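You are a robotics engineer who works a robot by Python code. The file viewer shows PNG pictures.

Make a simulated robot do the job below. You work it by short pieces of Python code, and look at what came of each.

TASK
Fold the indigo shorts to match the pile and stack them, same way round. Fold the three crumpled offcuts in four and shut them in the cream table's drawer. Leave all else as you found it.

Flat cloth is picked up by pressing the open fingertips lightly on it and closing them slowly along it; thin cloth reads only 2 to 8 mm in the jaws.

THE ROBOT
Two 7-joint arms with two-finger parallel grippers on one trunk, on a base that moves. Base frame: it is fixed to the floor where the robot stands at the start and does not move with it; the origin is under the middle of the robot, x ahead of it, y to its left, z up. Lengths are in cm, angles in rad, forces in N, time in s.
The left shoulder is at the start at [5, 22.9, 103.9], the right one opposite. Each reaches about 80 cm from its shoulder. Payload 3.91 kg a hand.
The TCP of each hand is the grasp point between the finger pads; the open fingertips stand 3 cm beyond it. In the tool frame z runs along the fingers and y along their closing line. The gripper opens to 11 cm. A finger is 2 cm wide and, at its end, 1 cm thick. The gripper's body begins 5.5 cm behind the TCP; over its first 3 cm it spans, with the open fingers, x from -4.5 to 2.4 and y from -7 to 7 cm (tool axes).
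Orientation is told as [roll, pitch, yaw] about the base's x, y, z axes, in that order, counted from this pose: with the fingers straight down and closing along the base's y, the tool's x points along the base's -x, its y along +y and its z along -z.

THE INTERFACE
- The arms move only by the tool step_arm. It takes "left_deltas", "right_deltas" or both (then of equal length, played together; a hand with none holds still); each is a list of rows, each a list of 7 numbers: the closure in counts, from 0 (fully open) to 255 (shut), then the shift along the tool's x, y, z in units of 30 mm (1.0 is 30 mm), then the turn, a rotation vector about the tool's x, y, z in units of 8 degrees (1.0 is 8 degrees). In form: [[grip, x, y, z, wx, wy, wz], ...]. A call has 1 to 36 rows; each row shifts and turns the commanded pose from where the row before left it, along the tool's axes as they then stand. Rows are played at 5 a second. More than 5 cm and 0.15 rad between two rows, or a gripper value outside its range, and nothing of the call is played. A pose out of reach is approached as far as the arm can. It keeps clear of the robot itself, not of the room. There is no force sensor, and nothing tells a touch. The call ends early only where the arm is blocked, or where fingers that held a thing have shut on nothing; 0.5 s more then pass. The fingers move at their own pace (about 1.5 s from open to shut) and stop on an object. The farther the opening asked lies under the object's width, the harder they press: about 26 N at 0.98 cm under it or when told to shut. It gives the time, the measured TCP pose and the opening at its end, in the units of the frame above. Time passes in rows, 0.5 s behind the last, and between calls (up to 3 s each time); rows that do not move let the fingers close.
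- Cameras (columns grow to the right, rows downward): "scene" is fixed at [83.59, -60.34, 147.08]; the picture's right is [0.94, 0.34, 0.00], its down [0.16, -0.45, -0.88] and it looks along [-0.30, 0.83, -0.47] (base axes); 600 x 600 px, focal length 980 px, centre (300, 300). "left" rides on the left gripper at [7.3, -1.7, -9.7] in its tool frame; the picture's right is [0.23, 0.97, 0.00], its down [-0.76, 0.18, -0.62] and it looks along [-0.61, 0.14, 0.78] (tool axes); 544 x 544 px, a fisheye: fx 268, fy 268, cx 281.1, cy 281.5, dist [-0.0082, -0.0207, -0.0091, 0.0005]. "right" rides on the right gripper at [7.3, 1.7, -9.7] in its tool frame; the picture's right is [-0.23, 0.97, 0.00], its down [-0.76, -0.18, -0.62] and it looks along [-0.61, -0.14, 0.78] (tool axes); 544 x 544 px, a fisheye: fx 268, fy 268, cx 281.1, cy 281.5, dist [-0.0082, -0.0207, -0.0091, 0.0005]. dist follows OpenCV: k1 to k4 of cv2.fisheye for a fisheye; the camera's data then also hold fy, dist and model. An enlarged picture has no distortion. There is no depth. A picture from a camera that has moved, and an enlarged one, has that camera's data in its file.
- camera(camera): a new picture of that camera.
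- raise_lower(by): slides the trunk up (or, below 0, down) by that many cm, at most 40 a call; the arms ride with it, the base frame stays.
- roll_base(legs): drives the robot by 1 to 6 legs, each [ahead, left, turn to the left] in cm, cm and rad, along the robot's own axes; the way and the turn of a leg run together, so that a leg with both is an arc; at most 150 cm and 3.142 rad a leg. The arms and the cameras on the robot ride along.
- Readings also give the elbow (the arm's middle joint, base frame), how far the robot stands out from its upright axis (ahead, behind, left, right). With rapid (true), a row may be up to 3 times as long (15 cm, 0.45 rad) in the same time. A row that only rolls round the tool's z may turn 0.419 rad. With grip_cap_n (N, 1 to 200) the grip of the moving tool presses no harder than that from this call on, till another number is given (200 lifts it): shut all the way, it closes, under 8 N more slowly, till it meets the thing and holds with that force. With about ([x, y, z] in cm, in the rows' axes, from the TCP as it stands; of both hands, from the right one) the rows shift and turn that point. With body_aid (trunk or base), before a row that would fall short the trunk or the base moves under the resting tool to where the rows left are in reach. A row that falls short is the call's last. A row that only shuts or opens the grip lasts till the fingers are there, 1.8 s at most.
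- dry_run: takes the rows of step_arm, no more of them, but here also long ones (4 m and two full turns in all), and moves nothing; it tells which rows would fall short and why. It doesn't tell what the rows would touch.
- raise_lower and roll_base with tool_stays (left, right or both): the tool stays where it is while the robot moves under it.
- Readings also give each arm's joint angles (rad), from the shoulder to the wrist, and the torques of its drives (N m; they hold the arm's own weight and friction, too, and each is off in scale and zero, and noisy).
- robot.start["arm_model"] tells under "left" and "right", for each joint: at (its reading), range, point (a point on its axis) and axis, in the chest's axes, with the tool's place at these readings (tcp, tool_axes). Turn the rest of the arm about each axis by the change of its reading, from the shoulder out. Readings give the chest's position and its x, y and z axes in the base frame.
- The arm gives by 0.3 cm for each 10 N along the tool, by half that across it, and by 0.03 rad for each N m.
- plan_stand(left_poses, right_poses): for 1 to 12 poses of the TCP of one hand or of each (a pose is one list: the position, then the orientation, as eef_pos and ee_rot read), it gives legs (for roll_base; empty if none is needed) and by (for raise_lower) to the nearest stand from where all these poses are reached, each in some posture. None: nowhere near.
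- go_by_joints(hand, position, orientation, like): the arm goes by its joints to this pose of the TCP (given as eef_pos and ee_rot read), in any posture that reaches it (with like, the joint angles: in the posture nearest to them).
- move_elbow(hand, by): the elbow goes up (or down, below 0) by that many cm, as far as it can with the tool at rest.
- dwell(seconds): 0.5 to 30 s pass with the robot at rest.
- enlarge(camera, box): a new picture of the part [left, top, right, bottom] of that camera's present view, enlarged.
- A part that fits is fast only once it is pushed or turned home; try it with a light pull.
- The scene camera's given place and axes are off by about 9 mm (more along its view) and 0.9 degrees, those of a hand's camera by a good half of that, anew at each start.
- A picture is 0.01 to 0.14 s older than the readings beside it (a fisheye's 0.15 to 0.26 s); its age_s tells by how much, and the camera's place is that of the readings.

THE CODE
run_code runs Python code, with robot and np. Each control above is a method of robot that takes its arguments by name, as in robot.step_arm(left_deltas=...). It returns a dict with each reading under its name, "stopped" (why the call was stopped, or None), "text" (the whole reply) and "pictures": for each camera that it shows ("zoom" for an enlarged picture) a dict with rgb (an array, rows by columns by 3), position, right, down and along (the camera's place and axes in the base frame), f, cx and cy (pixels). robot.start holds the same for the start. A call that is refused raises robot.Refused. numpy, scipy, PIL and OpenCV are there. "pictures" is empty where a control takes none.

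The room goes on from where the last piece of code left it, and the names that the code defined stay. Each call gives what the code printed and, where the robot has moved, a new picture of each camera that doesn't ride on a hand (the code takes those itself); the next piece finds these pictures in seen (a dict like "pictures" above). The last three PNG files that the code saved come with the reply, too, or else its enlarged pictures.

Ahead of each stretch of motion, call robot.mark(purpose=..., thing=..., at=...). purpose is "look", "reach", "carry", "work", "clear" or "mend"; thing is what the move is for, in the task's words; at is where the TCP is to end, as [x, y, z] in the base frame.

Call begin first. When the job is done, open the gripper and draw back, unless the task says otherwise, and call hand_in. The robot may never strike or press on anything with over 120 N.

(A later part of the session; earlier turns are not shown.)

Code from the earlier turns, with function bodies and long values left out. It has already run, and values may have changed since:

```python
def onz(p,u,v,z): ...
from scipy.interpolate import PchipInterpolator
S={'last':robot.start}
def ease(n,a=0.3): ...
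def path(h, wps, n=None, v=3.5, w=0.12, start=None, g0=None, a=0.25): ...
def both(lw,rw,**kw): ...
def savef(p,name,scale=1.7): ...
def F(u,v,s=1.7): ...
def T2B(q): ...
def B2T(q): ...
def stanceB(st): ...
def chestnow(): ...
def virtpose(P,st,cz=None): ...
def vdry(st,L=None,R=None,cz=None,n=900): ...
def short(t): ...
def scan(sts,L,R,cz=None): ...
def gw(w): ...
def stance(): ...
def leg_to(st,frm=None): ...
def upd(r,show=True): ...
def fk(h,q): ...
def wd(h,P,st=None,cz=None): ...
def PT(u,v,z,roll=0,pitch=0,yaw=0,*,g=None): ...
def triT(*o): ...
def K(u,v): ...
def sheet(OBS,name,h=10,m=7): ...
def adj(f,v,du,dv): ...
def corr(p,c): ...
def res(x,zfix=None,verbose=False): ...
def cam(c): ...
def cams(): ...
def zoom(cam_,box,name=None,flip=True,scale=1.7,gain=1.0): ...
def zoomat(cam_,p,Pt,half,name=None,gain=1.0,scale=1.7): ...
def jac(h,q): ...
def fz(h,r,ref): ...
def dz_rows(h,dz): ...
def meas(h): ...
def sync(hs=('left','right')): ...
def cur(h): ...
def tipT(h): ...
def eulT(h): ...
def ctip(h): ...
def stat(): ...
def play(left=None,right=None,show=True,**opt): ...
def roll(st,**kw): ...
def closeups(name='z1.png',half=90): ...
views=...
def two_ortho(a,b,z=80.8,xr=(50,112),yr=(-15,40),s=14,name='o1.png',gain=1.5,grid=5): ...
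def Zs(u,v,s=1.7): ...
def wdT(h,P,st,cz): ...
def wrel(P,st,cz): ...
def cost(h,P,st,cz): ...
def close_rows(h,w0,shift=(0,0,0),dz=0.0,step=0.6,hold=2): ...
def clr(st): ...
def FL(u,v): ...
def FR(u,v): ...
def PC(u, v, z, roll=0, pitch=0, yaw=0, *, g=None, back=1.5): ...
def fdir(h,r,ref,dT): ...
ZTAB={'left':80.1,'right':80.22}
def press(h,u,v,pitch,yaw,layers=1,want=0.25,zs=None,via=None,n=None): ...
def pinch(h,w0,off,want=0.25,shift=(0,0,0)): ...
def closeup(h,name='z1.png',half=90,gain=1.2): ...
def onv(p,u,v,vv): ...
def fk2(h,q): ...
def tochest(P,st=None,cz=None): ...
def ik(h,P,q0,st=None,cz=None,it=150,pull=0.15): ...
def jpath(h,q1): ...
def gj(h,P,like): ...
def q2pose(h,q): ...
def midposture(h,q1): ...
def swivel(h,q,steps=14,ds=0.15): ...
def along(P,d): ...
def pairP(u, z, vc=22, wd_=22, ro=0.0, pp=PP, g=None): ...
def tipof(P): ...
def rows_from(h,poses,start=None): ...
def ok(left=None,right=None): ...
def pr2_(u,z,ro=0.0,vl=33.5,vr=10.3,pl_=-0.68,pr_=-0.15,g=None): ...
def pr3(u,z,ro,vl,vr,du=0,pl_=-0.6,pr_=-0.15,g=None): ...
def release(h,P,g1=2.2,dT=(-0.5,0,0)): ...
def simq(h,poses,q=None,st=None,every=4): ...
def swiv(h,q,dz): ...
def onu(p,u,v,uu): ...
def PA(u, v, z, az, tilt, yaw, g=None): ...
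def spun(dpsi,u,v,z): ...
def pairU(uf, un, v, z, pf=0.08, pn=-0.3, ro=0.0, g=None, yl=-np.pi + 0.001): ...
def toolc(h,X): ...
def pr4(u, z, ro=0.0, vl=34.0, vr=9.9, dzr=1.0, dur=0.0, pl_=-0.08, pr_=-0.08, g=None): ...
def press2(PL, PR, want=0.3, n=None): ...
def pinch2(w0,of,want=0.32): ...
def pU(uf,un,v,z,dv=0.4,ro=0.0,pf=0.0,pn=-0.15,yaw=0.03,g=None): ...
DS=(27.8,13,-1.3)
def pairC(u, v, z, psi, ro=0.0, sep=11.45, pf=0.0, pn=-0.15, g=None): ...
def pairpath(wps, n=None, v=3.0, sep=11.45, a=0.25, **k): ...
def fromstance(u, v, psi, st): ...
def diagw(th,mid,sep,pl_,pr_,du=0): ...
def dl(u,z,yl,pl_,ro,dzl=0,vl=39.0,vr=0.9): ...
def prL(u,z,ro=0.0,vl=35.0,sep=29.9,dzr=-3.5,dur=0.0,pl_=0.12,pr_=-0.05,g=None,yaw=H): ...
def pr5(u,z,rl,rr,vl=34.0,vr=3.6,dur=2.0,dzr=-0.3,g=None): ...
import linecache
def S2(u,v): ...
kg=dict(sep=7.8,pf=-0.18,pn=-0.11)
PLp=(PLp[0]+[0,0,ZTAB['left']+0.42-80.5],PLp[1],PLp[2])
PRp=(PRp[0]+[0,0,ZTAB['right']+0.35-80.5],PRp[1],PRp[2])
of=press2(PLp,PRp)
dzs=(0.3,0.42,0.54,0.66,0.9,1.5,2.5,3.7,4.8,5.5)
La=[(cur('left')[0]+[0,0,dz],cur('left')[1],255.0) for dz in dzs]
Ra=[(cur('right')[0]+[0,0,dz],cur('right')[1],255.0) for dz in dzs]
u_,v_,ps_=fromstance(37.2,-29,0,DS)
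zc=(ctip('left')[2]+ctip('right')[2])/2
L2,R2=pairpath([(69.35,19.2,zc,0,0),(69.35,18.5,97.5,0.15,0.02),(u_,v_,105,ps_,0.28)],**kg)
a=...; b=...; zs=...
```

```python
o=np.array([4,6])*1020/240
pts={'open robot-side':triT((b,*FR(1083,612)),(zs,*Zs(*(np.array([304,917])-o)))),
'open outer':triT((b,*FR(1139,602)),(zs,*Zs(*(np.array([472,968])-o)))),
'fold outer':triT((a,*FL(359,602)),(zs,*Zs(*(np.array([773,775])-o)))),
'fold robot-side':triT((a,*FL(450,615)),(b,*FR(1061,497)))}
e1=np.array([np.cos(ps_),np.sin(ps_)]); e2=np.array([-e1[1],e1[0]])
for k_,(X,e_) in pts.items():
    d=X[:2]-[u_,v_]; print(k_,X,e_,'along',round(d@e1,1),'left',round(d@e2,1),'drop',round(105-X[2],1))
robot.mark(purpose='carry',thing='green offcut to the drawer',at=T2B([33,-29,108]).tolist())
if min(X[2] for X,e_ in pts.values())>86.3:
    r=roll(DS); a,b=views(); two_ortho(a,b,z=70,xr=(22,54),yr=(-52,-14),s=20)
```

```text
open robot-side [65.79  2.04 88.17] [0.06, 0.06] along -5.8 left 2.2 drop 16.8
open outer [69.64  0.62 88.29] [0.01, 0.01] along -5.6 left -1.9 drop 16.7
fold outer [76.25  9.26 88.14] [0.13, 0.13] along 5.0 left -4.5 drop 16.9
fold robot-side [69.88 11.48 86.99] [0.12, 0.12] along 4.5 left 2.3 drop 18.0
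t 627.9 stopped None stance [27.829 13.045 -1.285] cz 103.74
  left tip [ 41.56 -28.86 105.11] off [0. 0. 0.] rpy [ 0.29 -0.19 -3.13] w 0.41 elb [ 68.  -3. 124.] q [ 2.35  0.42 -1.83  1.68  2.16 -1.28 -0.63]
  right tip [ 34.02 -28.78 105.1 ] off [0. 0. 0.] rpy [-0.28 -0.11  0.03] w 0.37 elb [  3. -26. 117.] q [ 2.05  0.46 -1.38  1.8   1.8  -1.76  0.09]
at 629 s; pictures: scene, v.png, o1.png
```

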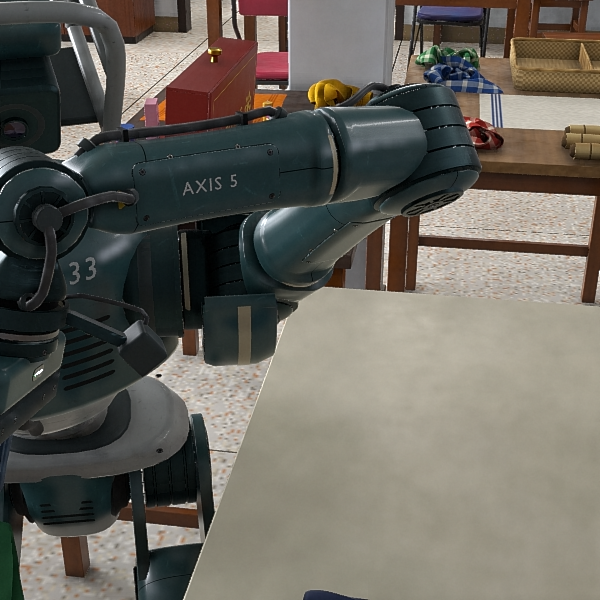

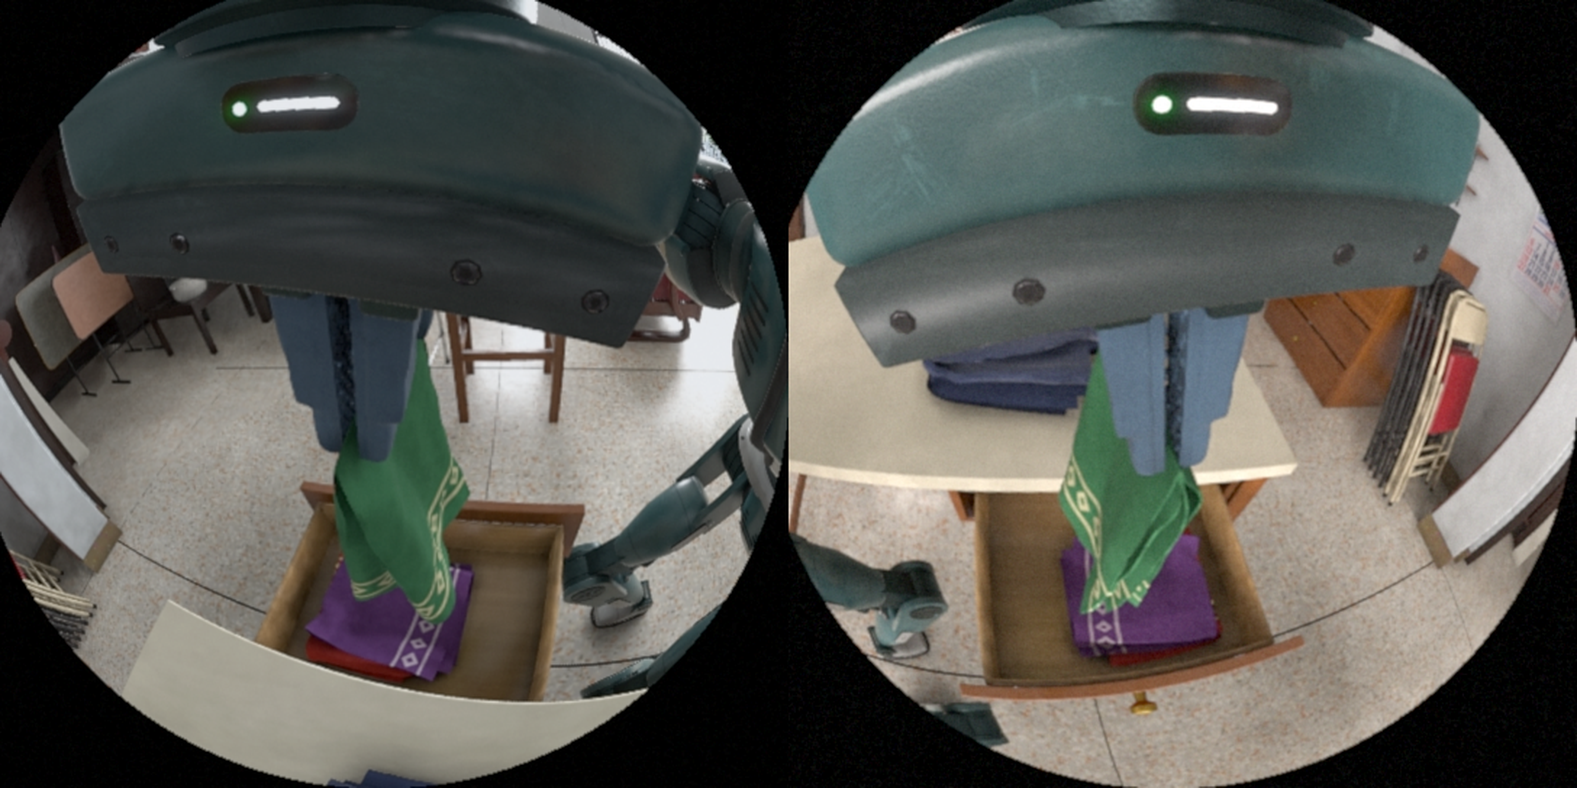

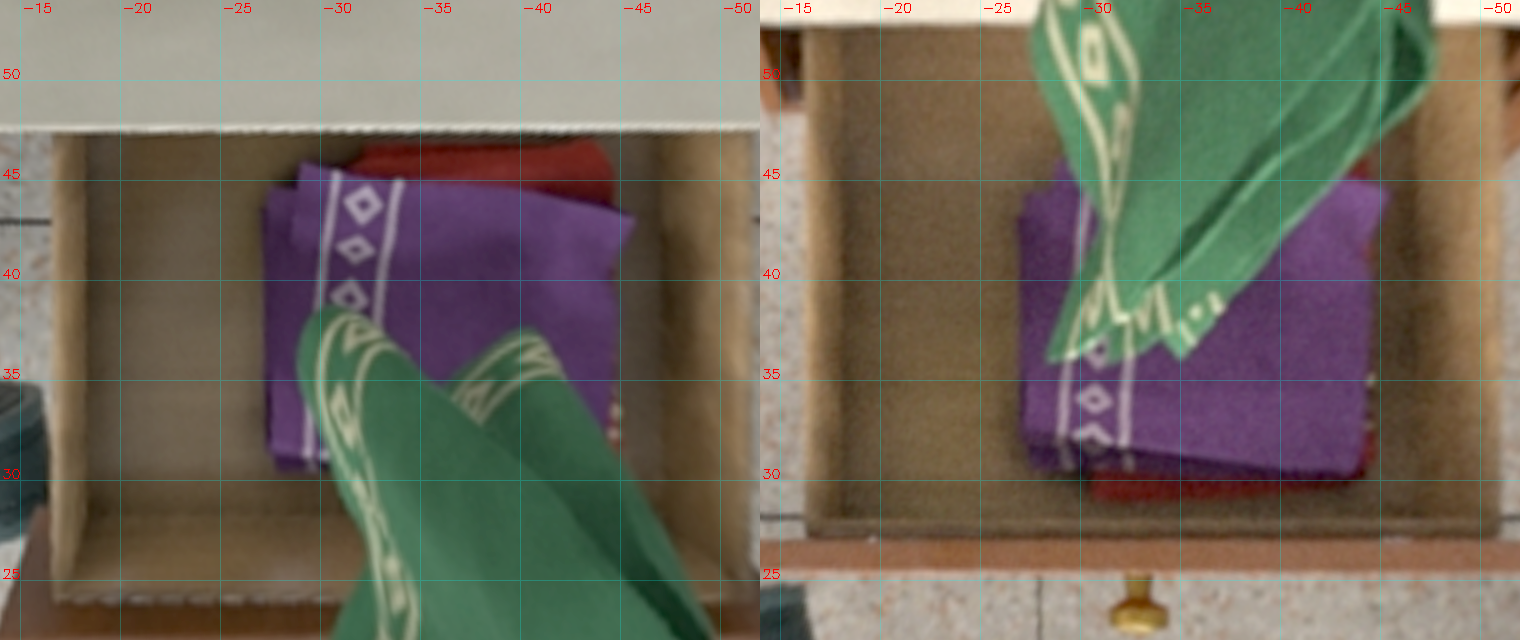

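```python
def pairC6(u,v,z,psi,ro,dp,g=None): return pairC(u,v,z,psi,ro,sep=kg['sep'],pf=kg['pf']+dp,pn=kg['pn']-dp,g=g)
def pairpath6(wps,v=3.0,a=0.25):
    Wp=np.array(wps,float); d=np.diff(Wp,axis=0)
    c_=np.r_[0,np.cumsum(np.maximum(np.linalg.norm(d[:,:3],axis=1)/v,np.hypot(d[:,3],d[:,4])/0.11))]
    n=max(2,int(np.ceil(c_[-1]*1.3))); f=PchipInterpolator(c_,Wp)
    X=[pairC6(*f(s_)) for s_ in np.clip(ease(n,a)*c_[-1],0,c_[-1])]
    return [x_[0] for x_ in X],[x_[1] for x_ in X]
now=(37.8,-28.82,105.1,0.015,0.28,0)
L,R=pairpath6([now,(39,-38.5,96.5,0,0.28,0),(39.3,-41.2,90.8,0,0.26,0),(39.3,-41.9,88.4,0,0.25,0),(39.3,-41.1,86.7,0,0.25,0),(39.3,-35,85.2,0,0.25,0.02),(39.3,-30,81.3,0,0.24,0.05)],v=2.3)
Lf,Rf=pairpath6([(39.3,-30,81.3,0,0.24,0.05),(39.3,-25.8,76,0,0.16,0.08),(39.3,-23.4,71.8,0,0.07,0.09)],v=1.8)
pc,Rc=Lf[-1][:2]; print('far camera',B2T(pc+Rc.apply([7.3,-1.7,-9.7])).round(1),len(L))
robot.mark(purpose='carry',thing='green offcut into the drawer',at=Rf[-1][0].tolist())
if ok(L+Lf,R+Rf):
    play(L,R,show=False); stat(); a,b=views(); two_ortho(a,b,z=70.5,xr=(26,52),yr=(-48,-16),s=22)
```

```text
far camera [ 51.6 -20.8  83.6] 21
every row is in reach
t 633.4 stopped None stance [27.797 13.04  -1.285] cz 103.78
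  left tip [ 43.05 -29.98  81.33] off [-0.15  0.02  0.03] rpy [ 0.24 -0.14 -3.14] w 0.41 elb [ 68.  -9. 116.] q [ 2.03  0.35 -2.15  1.86  1.74 -0.84 -0.45]
  right tip [ 35.49 -29.96  81.28] off [ 0.09  0.04 -0.02] rpy [-0.24 -0.17  0.  ] w 0.37 elb [  2. -29. 105.] q [ 1.6   0.51 -1.66  2.    1.3  -1.39  0.25]
at 633 s; pictures: scene, v.png, o1.png
```

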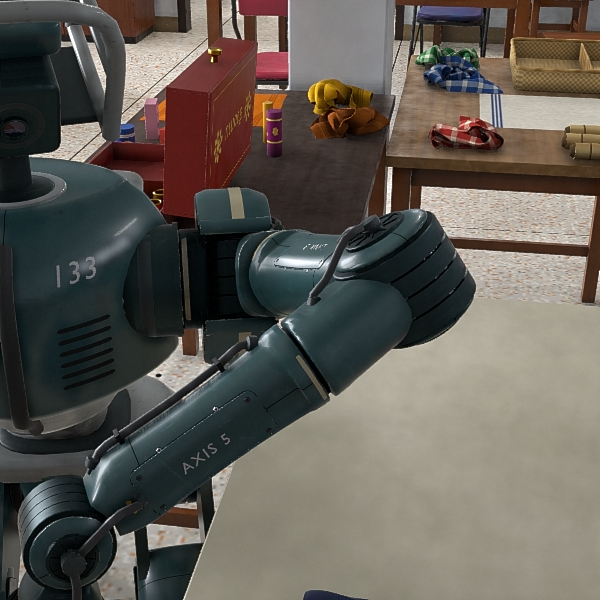

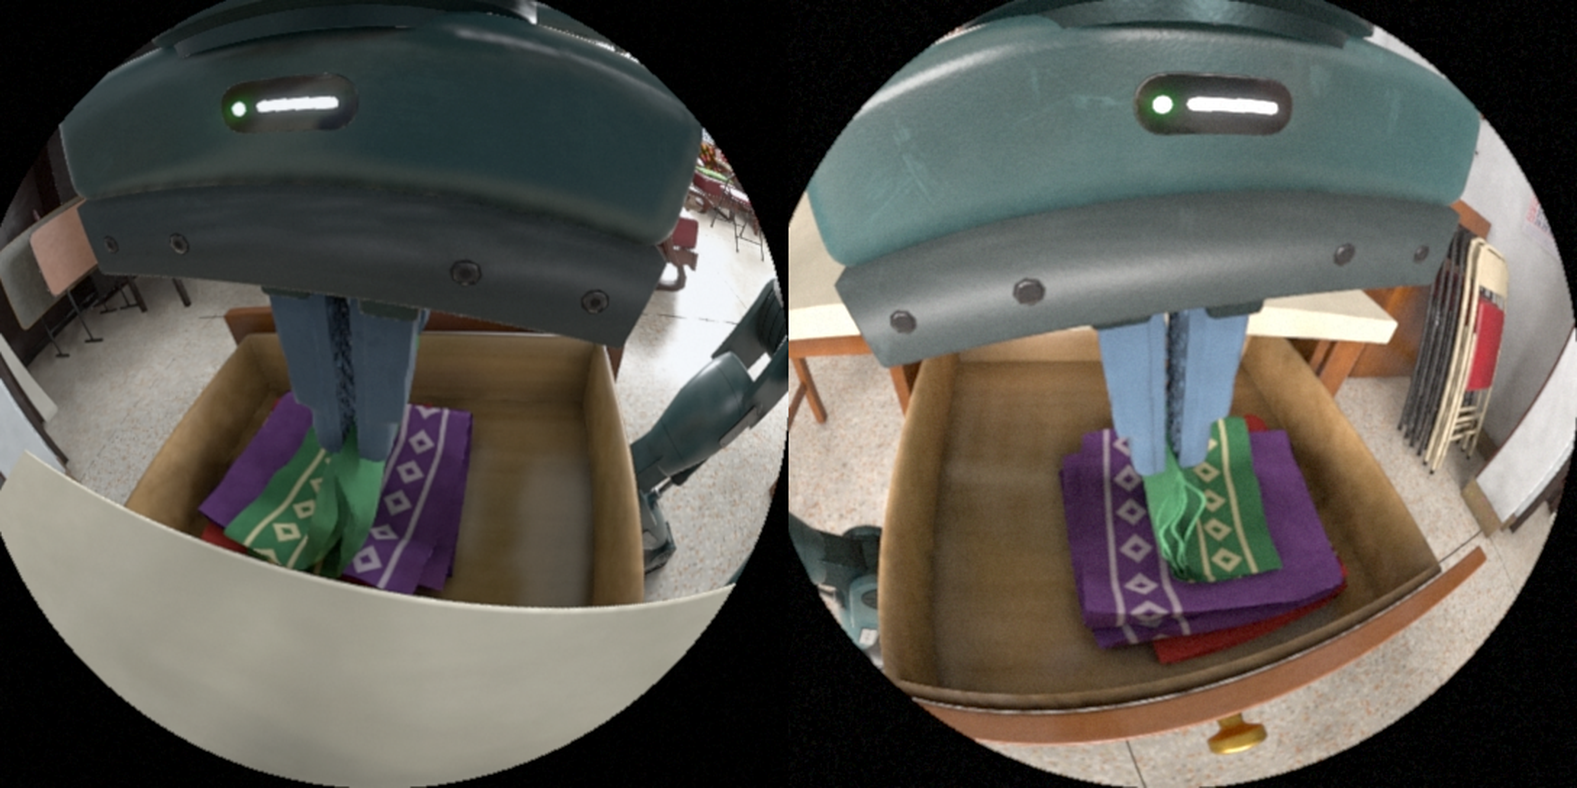

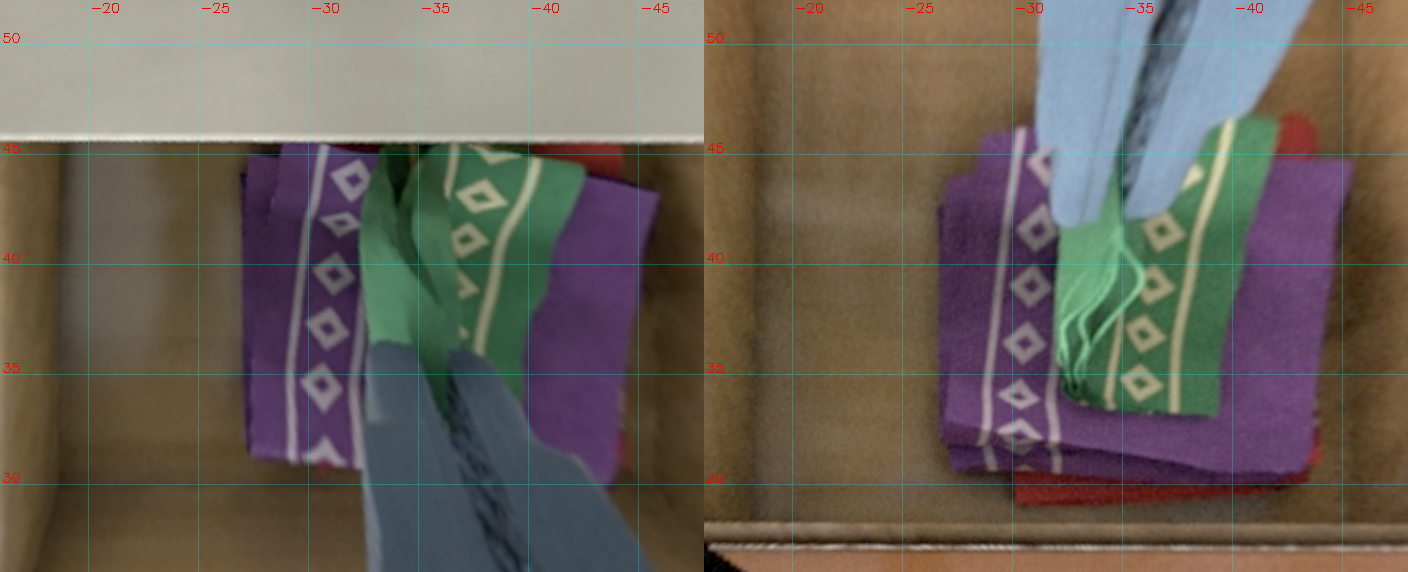

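```python
c=FL(300,510); zl=zoom('left',[c[0]-65,c[1]-65,c[0]+65,c[1]+65],'z1.png',gain=1.8)
c=FR(1205,520); zr=zoom('right',[c[0]-60,c[1]-60,c[0]+60,c[1]+60],'z2.png',gain=1.8)
```

```text
at 633 s; pictures: z1.png, z2.png
```

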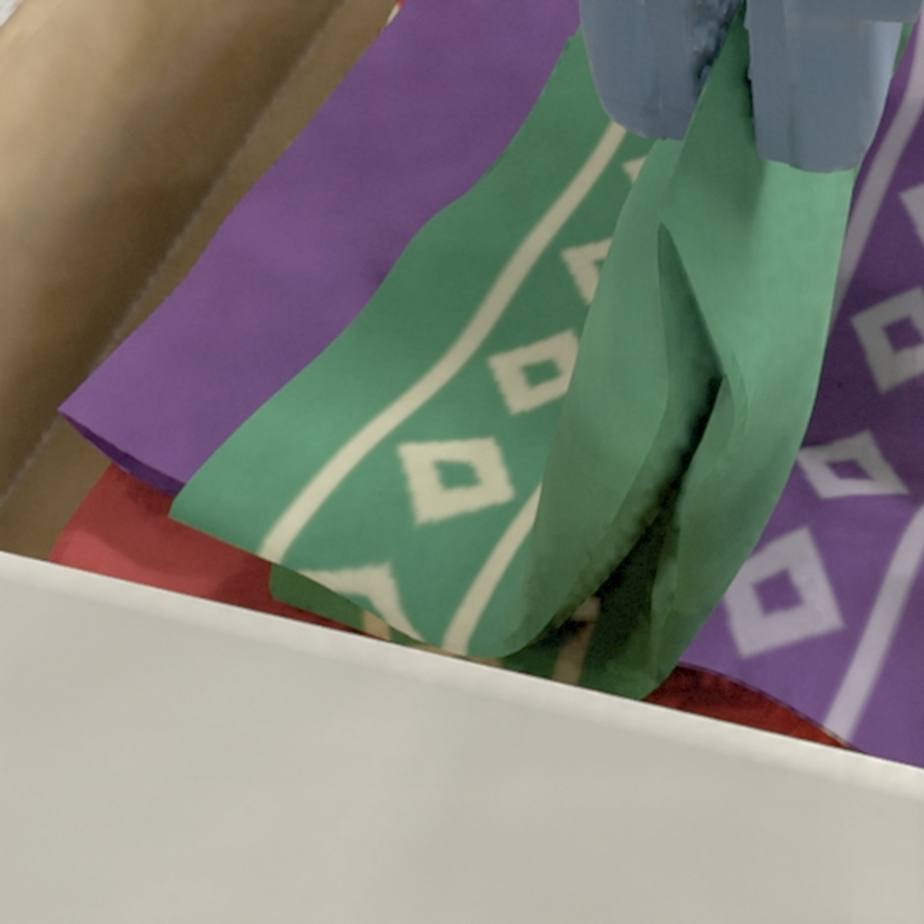

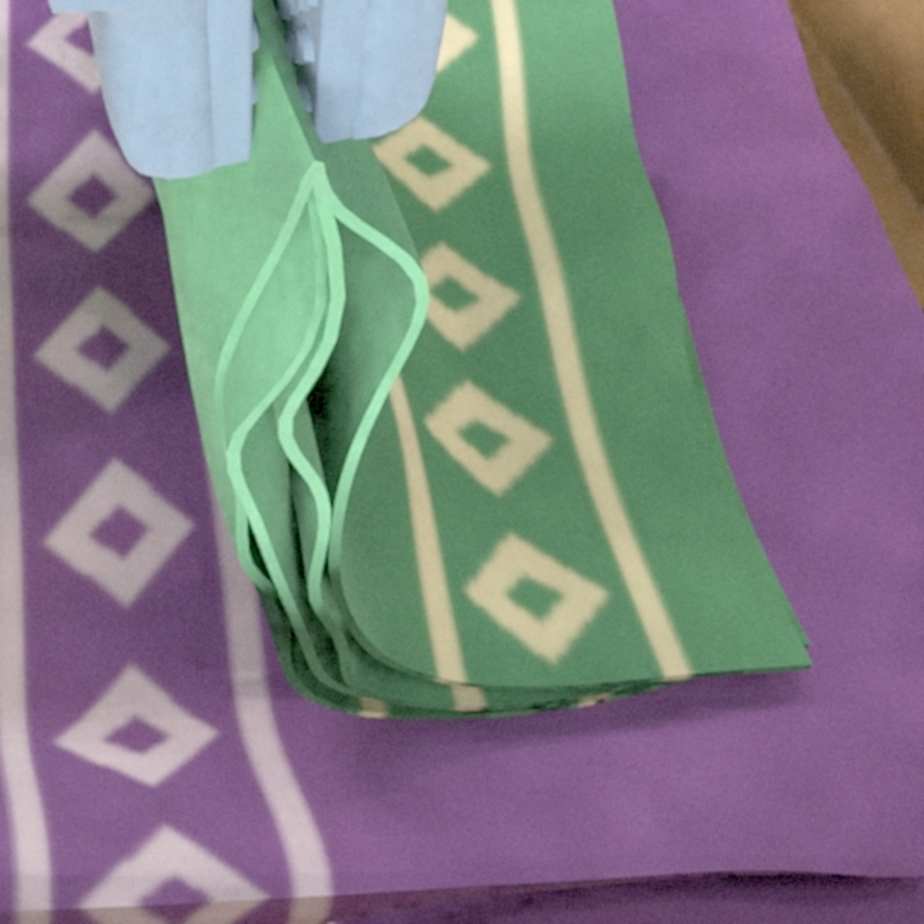

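```python
Lf,Rf=pairpath6([(39.3,-30,81.3,0,0.24,0.05),(39.3,-25.4,76,0,0.16,0.08),(39.3,-22.8,71.6,0,0.07,0.09)],v=1.8)
rel=[((39.3,-22.6,71.6,0,0.07,0.09),1.3),((39.3,-22.2,71.8,0,0.05,0.09),2.0),((39.3,-21.7,72.4,0,0.02,0.09),2.2),((39.3,-21.2,73.6,0,0.0,0.09),2.2)]
X=[pairC6(*w_,g=gw(g_)) for w_,g_ in rel]; L2=[x_[0] for x_ in X]; R2=[x_[1] for x_ in X]
L3=path('left',[PT(43.5,-22,79,0.0,-0.07,-np.pi+0.001),PT(48,-24,92,0,0.05,-2.9,g=gw(3.2))],start=L2[-1][:2],g0=L2[-1][2],n=11)
R3=path('right',[PT(35,-22,79,0,-0.2,0),PT(31.5,-25.5,86,0,-0.3,0,g=gw(2.6))],start=R2[-1][:2],g0=R2[-1][2],n=11)
robot.mark(purpose='carry',thing='green offcut into the drawer',at=Rf[-1][0].tolist())
if ok(Lf+L2+L3,Rf+R2+R3):
    play(Lf,Rf,show=False)
    if not S['last']['stopped']:
        robot.mark(purpose='clear',thing='green offcut in the drawer',at=[float(x_) for x_ in R3[-1][0]])
        play(L2+L3,R2+R3); a,b=views()
        zr=zoomat('right',b,[39,-31,70],110,'z1.png',gain=1.6); zl=zoomat('left',a,[39,-31,70],100,'z2.png',gain=1.6)
```

```text
every row is in reach
t 639.1 stopped None stance [27.803 13.019 -1.285] cz 103.71
  left tip [ 47.97 -24.03  91.99] off [-0.03 -0.03 -0.01] rpy [ 0.    0.05 -2.9 ] w 3.18 elb [ 69.  -5. 121.] q [ 2.22  0.43 -2.02  1.82  2.09 -1.36 -0.43]
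  right tip [ 31.47 -25.57  85.99] off [-0.03 -0.07 -0.01] rpy [ 0.  -0.3  0. ] w 2.48 elb [ -5. -27. 105.] q [ 1.61  0.75 -1.5   2.14  1.62 -1.34  0.11]
at 639 s; pictures: scene, v.png, z1.png, z2.png
```

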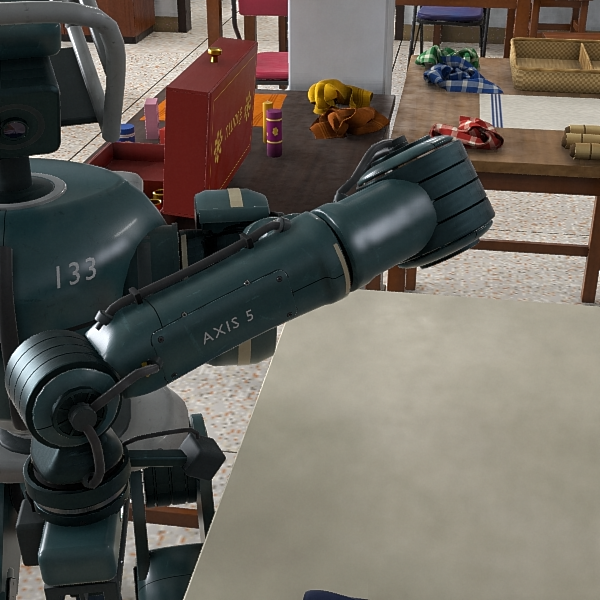

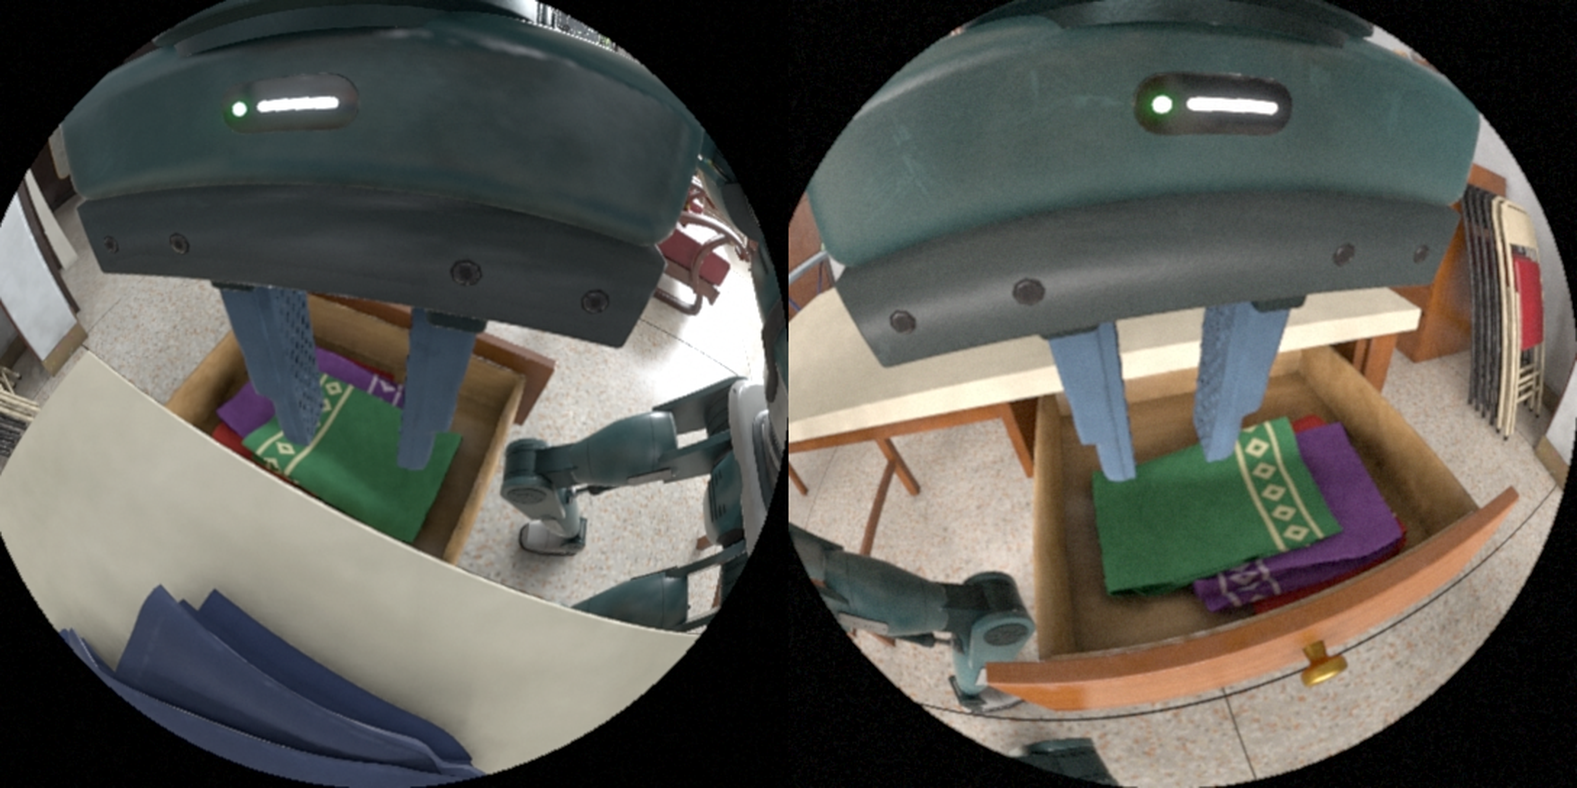

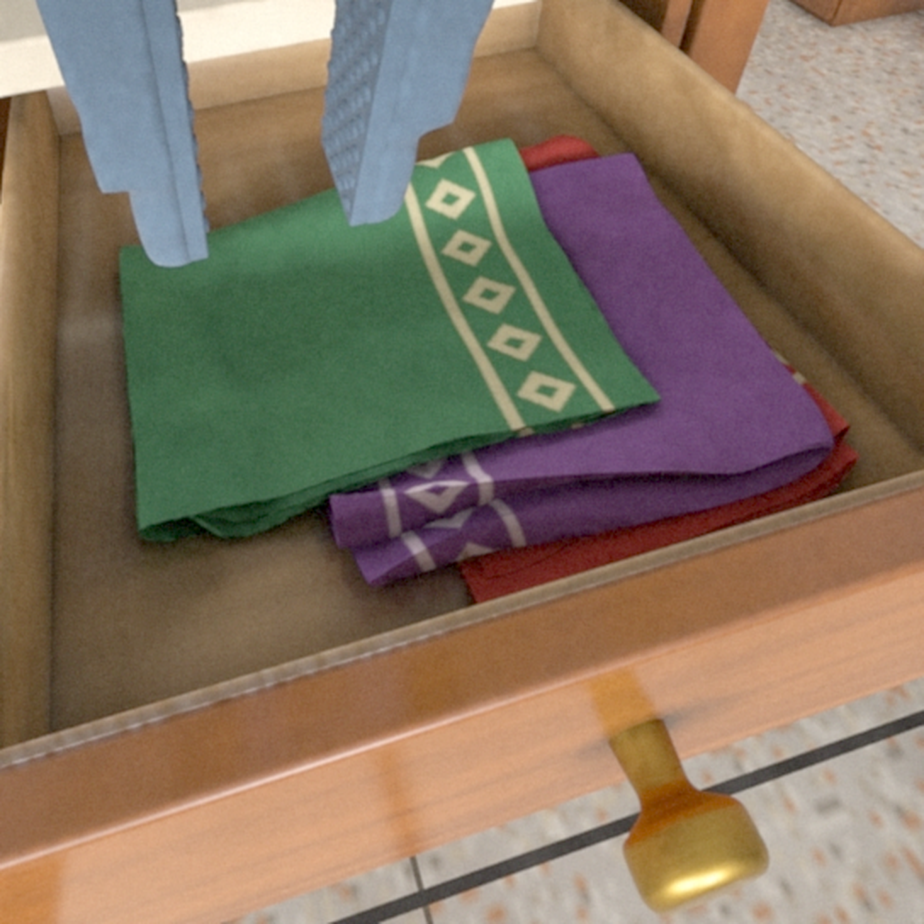

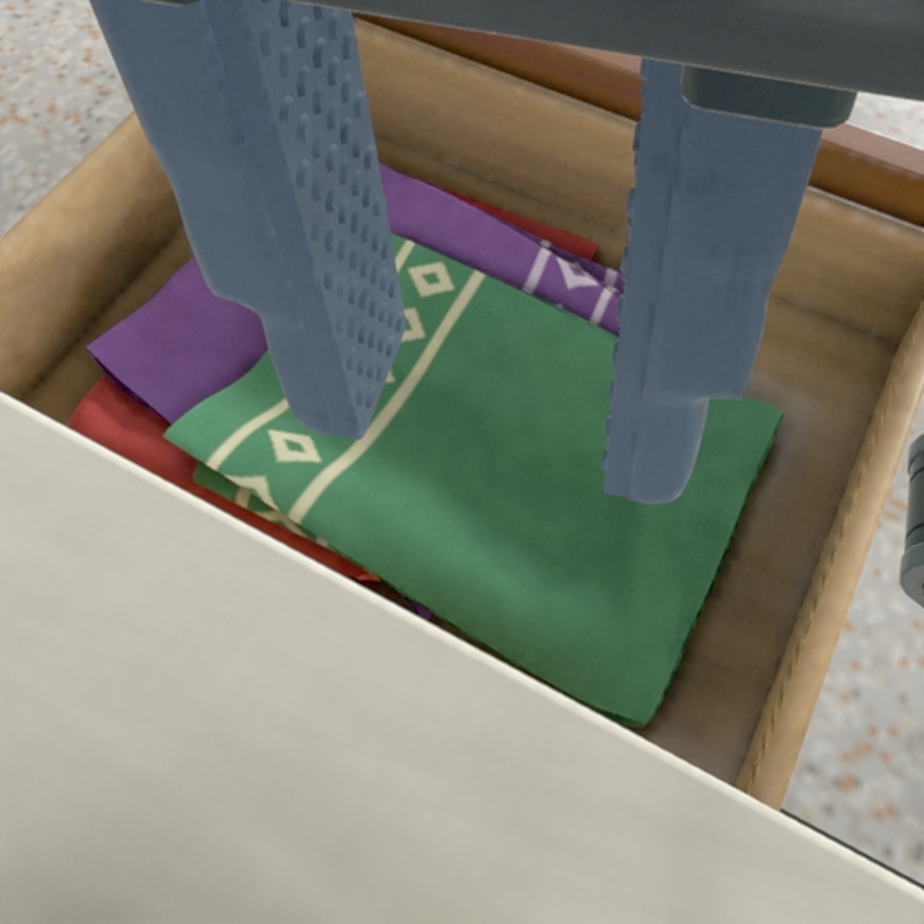

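```python
for n_,p0,p1 in [('green far loose corner',(165,434),(514,141)),('green dia far',(294,446),(450,199)),('green dia near',(431,277),(548,391)),('green fold near',(783,409),(139,531)),('green fold far',(648,724),(119,248)),('purple far fold',(87,347),(633,154))]:
    print(n_,triT((zl,*F(*p0)),(zr,*F(*p1))))
print('panel top corner left',triT((a,*FL(555,364)),(b,*FR(987,682))))
for px in [(987,682),(1250,637),(1519,496)]: print('panel top front edge',B2T(onz(b,*FR(*px),77.2)).round(2))
print('knob',B2T(onz(zr,*F(705,880),71.45)).round(2))
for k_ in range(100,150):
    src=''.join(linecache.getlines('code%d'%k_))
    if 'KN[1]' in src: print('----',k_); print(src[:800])
```

```text
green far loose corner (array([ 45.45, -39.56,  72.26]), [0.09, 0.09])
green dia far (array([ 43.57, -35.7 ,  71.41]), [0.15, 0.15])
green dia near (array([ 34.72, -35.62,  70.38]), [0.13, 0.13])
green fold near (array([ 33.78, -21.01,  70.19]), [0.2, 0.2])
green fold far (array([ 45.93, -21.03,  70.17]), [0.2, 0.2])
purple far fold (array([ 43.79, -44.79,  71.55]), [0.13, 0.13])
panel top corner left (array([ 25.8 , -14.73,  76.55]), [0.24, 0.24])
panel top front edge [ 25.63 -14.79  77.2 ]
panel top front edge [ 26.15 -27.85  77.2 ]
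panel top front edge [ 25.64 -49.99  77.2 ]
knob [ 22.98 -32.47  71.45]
at 639 s; pictures: none, as the robot has not moved
```

```python
Ps=PT(23.6,-27.8,73,0,-0.8,0,g=255)
Rw=[PT(24.5,-27.3,83.5,0,-0.58,0,g=gw(1.0)),PT(22.2,-27.8,77,0,-0.78,0,g=255),Ps]
Lw=[PT(60,-12,103,0,-0.2,-2.3,g=gw(4.5))]
L,R=both(Lw,Rw,v=2.8,w=0.12)
Rp=path('right',[PT(47.6,-27.8,73,0,-0.8,0)],v=2.0,start=R[-1][:2],g0=255.0,a=0.3)
print(len(R),len(Rp)); simq('right',R+Rp,every=6)
if ok(L+[L[-1]]*len(Rp),R+Rp):
    robot.mark(purpose='reach',thing="the cream table's drawer",at=Ps[0].tolist())
    play(L,R,show=False)
    if not S['last']['stopped']:
        robot.mark(purpose='work',thing="the cream table's drawer, push shut",at=PT(48.7,-27.8,73,0,-0.8,0)[0].tolist())
        play(right=Rp,show=False); stat(); a,b=views()
```

```text
10 16
0 [ 1.6   0.81 -1.49  2.17  1.62 -1.31  0.08] [ 28. -44.   1.]
6 [ 1.21  1.35 -1.55  2.2   1.75 -0.68 -0.65] [ 13. -53.  -3.]
12 [ 1.13  1.19 -1.62  2.11  1.61 -0.53 -0.59] [ 17. -51.  -6.]
18 [ 1.16  0.82 -1.61  2.    1.25 -0.59 -0.11] [ 26. -44.  -9.]
24 [ 1.17  0.51 -1.58  1.8   1.15 -0.65  0.04] [ 31. -36. -11.]
25 [ 1.17  0.5  -1.58  1.78  1.15 -0.65  0.05] [ 31. -36. -11.]
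every row is in reach
t 645.3 stopped None stance [27.793 13.021 -1.285] cz 103.72
  left tip [ 59.95 -12.05 102.98] off [-0.05 -0.05 -0.02] rpy [ 0.  -0.2 -2.3] w 4.48 elb [ 80.  15. 116.] q [ 2.62  1.13 -2.01  2.11  2.22 -1.62 -0.05]
  right tip [ 47.44 -27.83  72.93] off [-0.16 -0.03 -0.07] rpy [-0.  -0.8  0. ] w 0.0 elb [  2. -27.  93.] q [ 1.18  0.5  -1.59  1.79  1.15 -0.65  0.05]
at 645 s; pictures: scene, v.png
```

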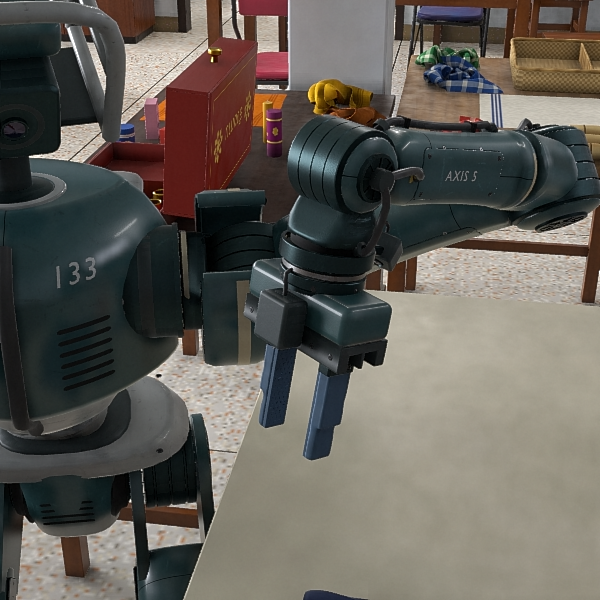

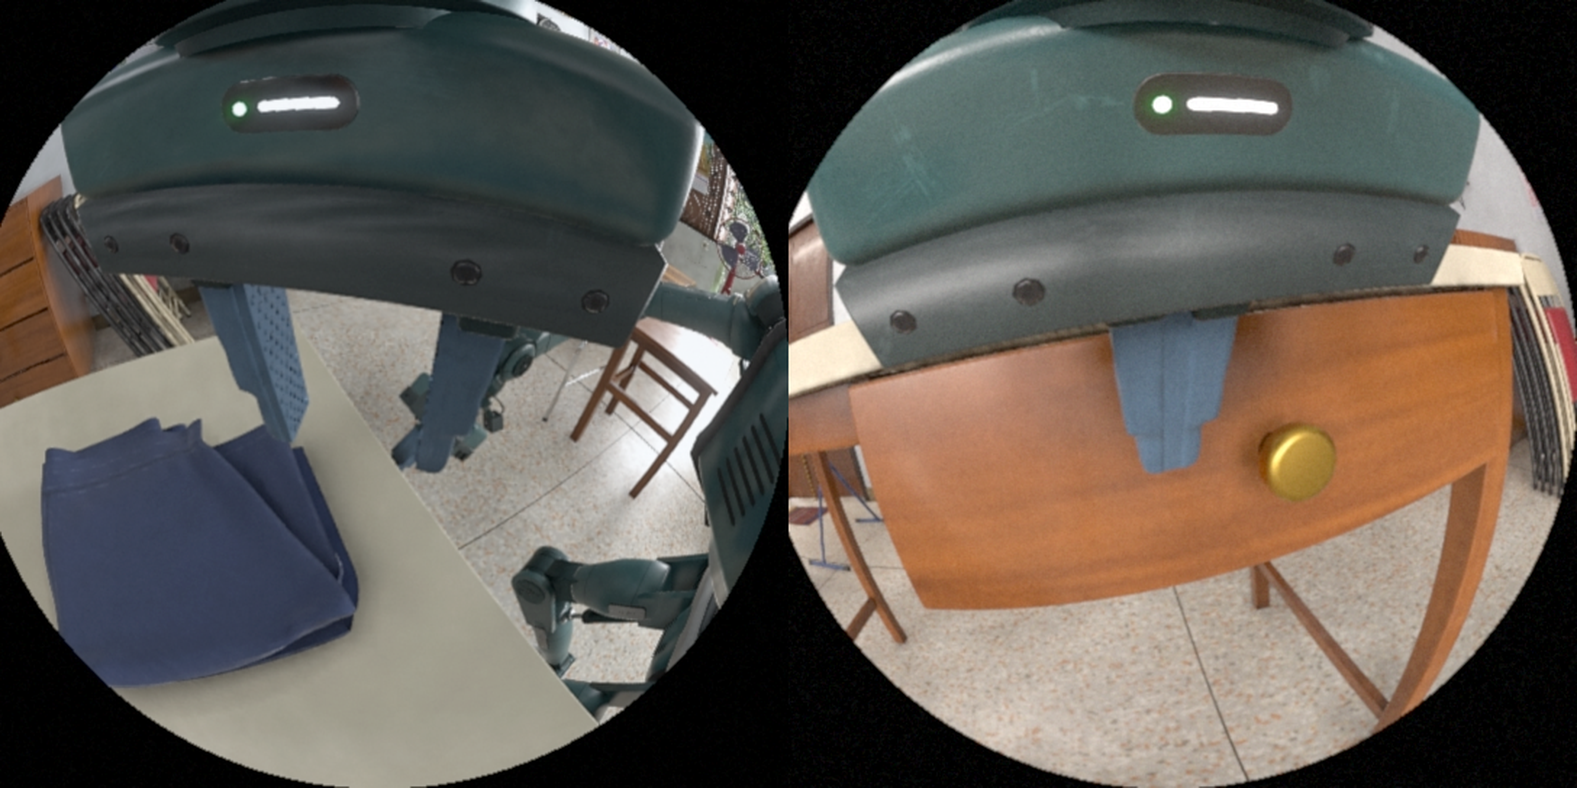

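```python
for uu,n_ in((48.7,3),(49.0,1),(49.3,1),(49.6,1),(49.9,1),(50.2,1)):
    P_=PT(uu,-27.8,73,0,-0.8,0,g=255)
    play(right=path('right',[P_],n=n_) if n_>1 else [P_],show=False)
    o_=tipT('right')-ctip('right'); print(uu,tipT('right').round(2),o_.round(2),np.round(S['last']['right_joint torques'],1))
    if o_[0]<-0.33 or S['last']['stopped']: break
b=cam('right'); savef(b,'v.png')
```

```text
48.7 [ 48.37 -27.81  72.95] [-0.33 -0.01 -0.05] [16.6 -0.5  7.7  2.2 -0.1  1.1  0.1]
at 646 s; pictures: scene, v.png
```

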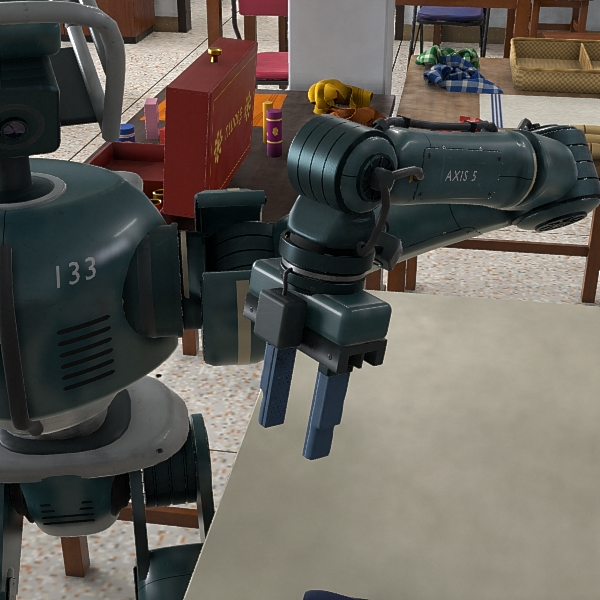

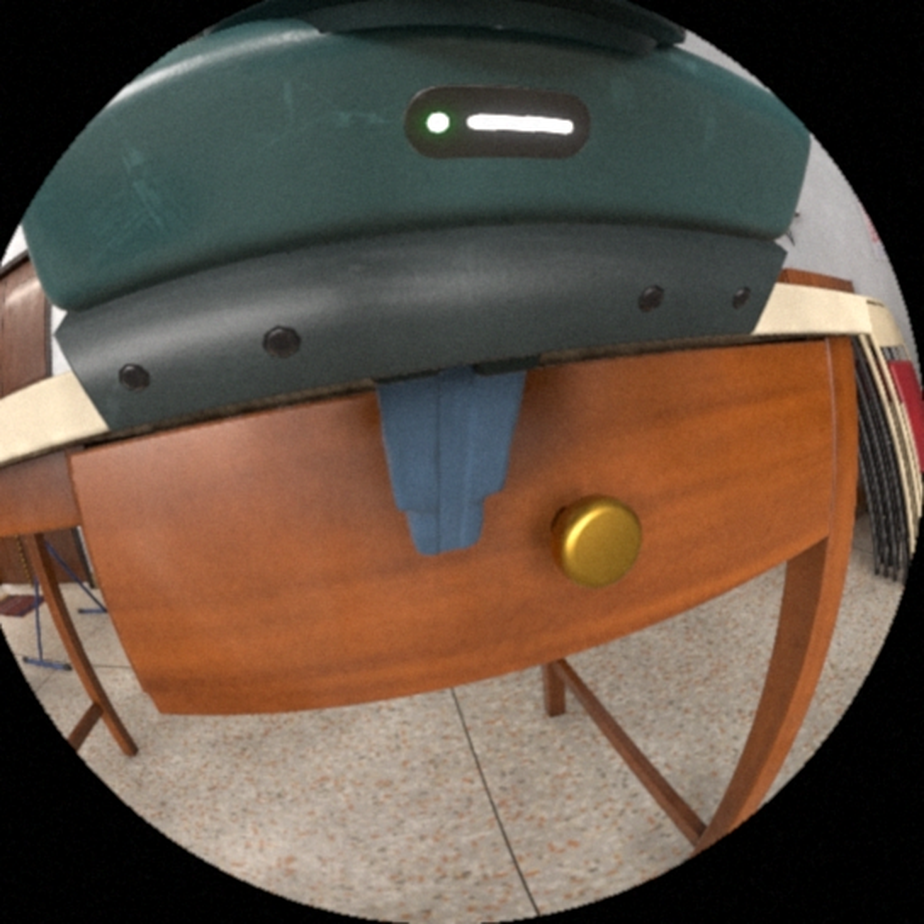

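```python
prev=tipT('right')[0]
for uu in (49.05,49.4,49.75,50.1):
    play(right=[PT(uu,-27.8,73,0,-0.8,0,g=255)],show=False)
    t_=tipT('right'); o_=t_-ctip('right'); print(uu,t_.round(2),o_.round(2),np.round(S['last']['right_joint torques'],1))
    if t_[0]-prev<0.15 or o_[0]<-0.6 or S['last']['stopped']: break
    prev=t_[0]
b=cam('right'); savef(b,'v.png')
```

```text
49.05 [ 48.36 -27.81  72.95] [-0.69 -0.01 -0.05] [16.5 -4.6  8.6  1.9 -0.3  1.9  0.2]
at 647 s; pictures: scene, v.png
```

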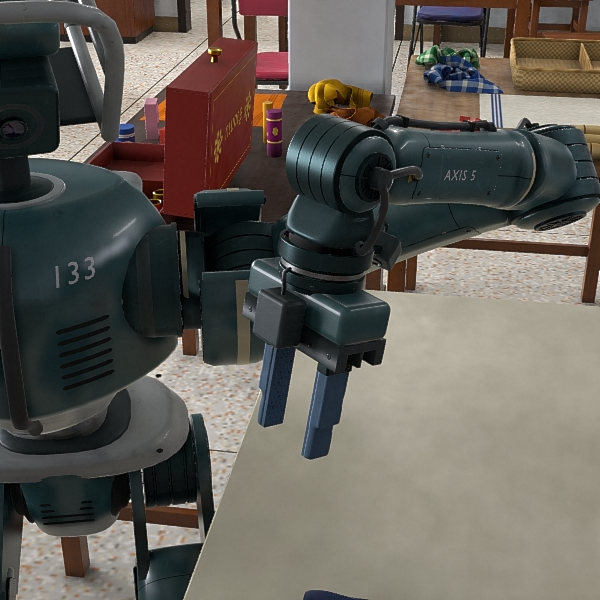

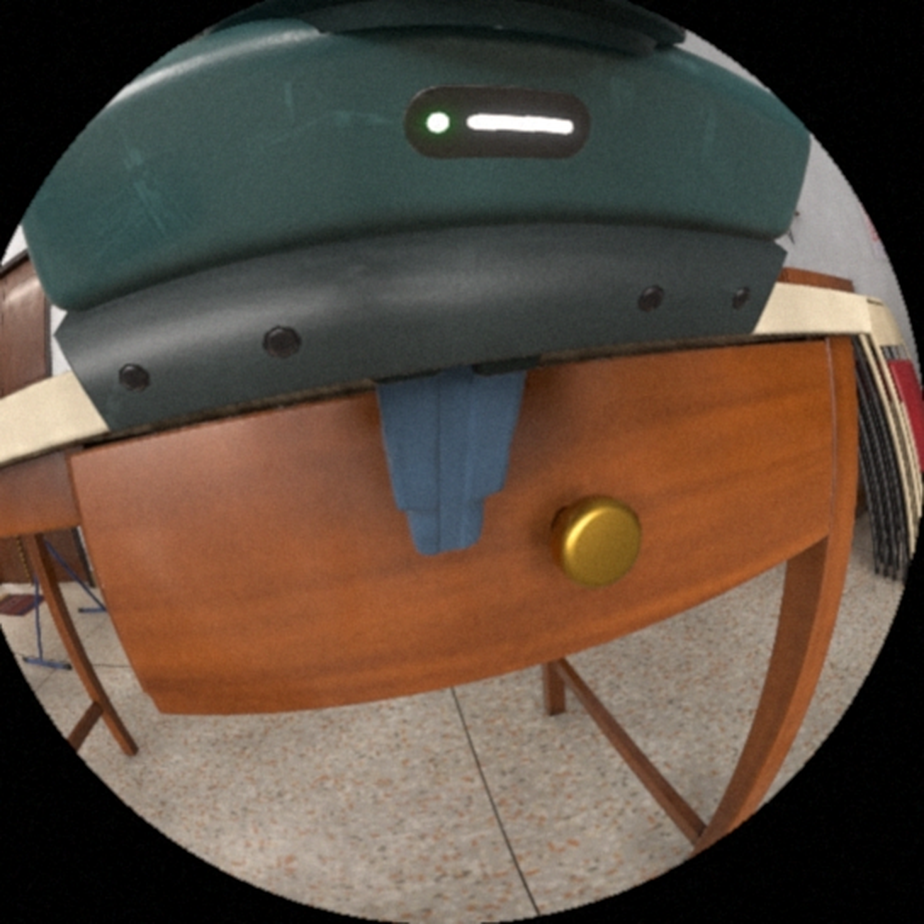

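```python
b_in=cam('right')
Pe=PT(28,-28,90,0,-0.8,0,g=gw(6))
robot.mark(purpose='clear',thing="the cream table's drawer, shut",at=Pe[0].tolist())
R=path('right',[PT(42,-27.8,74.5,0,-0.8,0,g=255),Pe],v=3.2)
if ok(right=R):
    play(right=R,show=False); stat(); a,b=views()
    zr=zoomat('right',b,[50,-32,74],110,'z1.png',gain=1.3)
    zl=zoomat('left',a,[73,-23,84],125,'z2.png',gain=1.5)
```

```text
every row is in reach
t 649.6 stopped None stance [27.809 13.048 -1.285] cz 103.65
  left tip [ 59.99 -12.05 103.  ] off [-0.01 -0.05 -0.  ] rpy [ 0.  -0.2 -2.3] w 4.48 elb [ 80.  15. 116.] q [ 2.62  1.13 -2.    2.11  2.22 -1.62 -0.05]
  right tip [ 27.92 -27.99  89.95] off [-0.08  0.01 -0.05] rpy [-0.  -0.8  0. ] w 6.03 elb [-16. -19. 102.] q [ 1.44  1.21 -1.36  2.24  1.81 -0.9  -0.32]
at 650 s; pictures: scene, v.png, z1.png, z2.png
```

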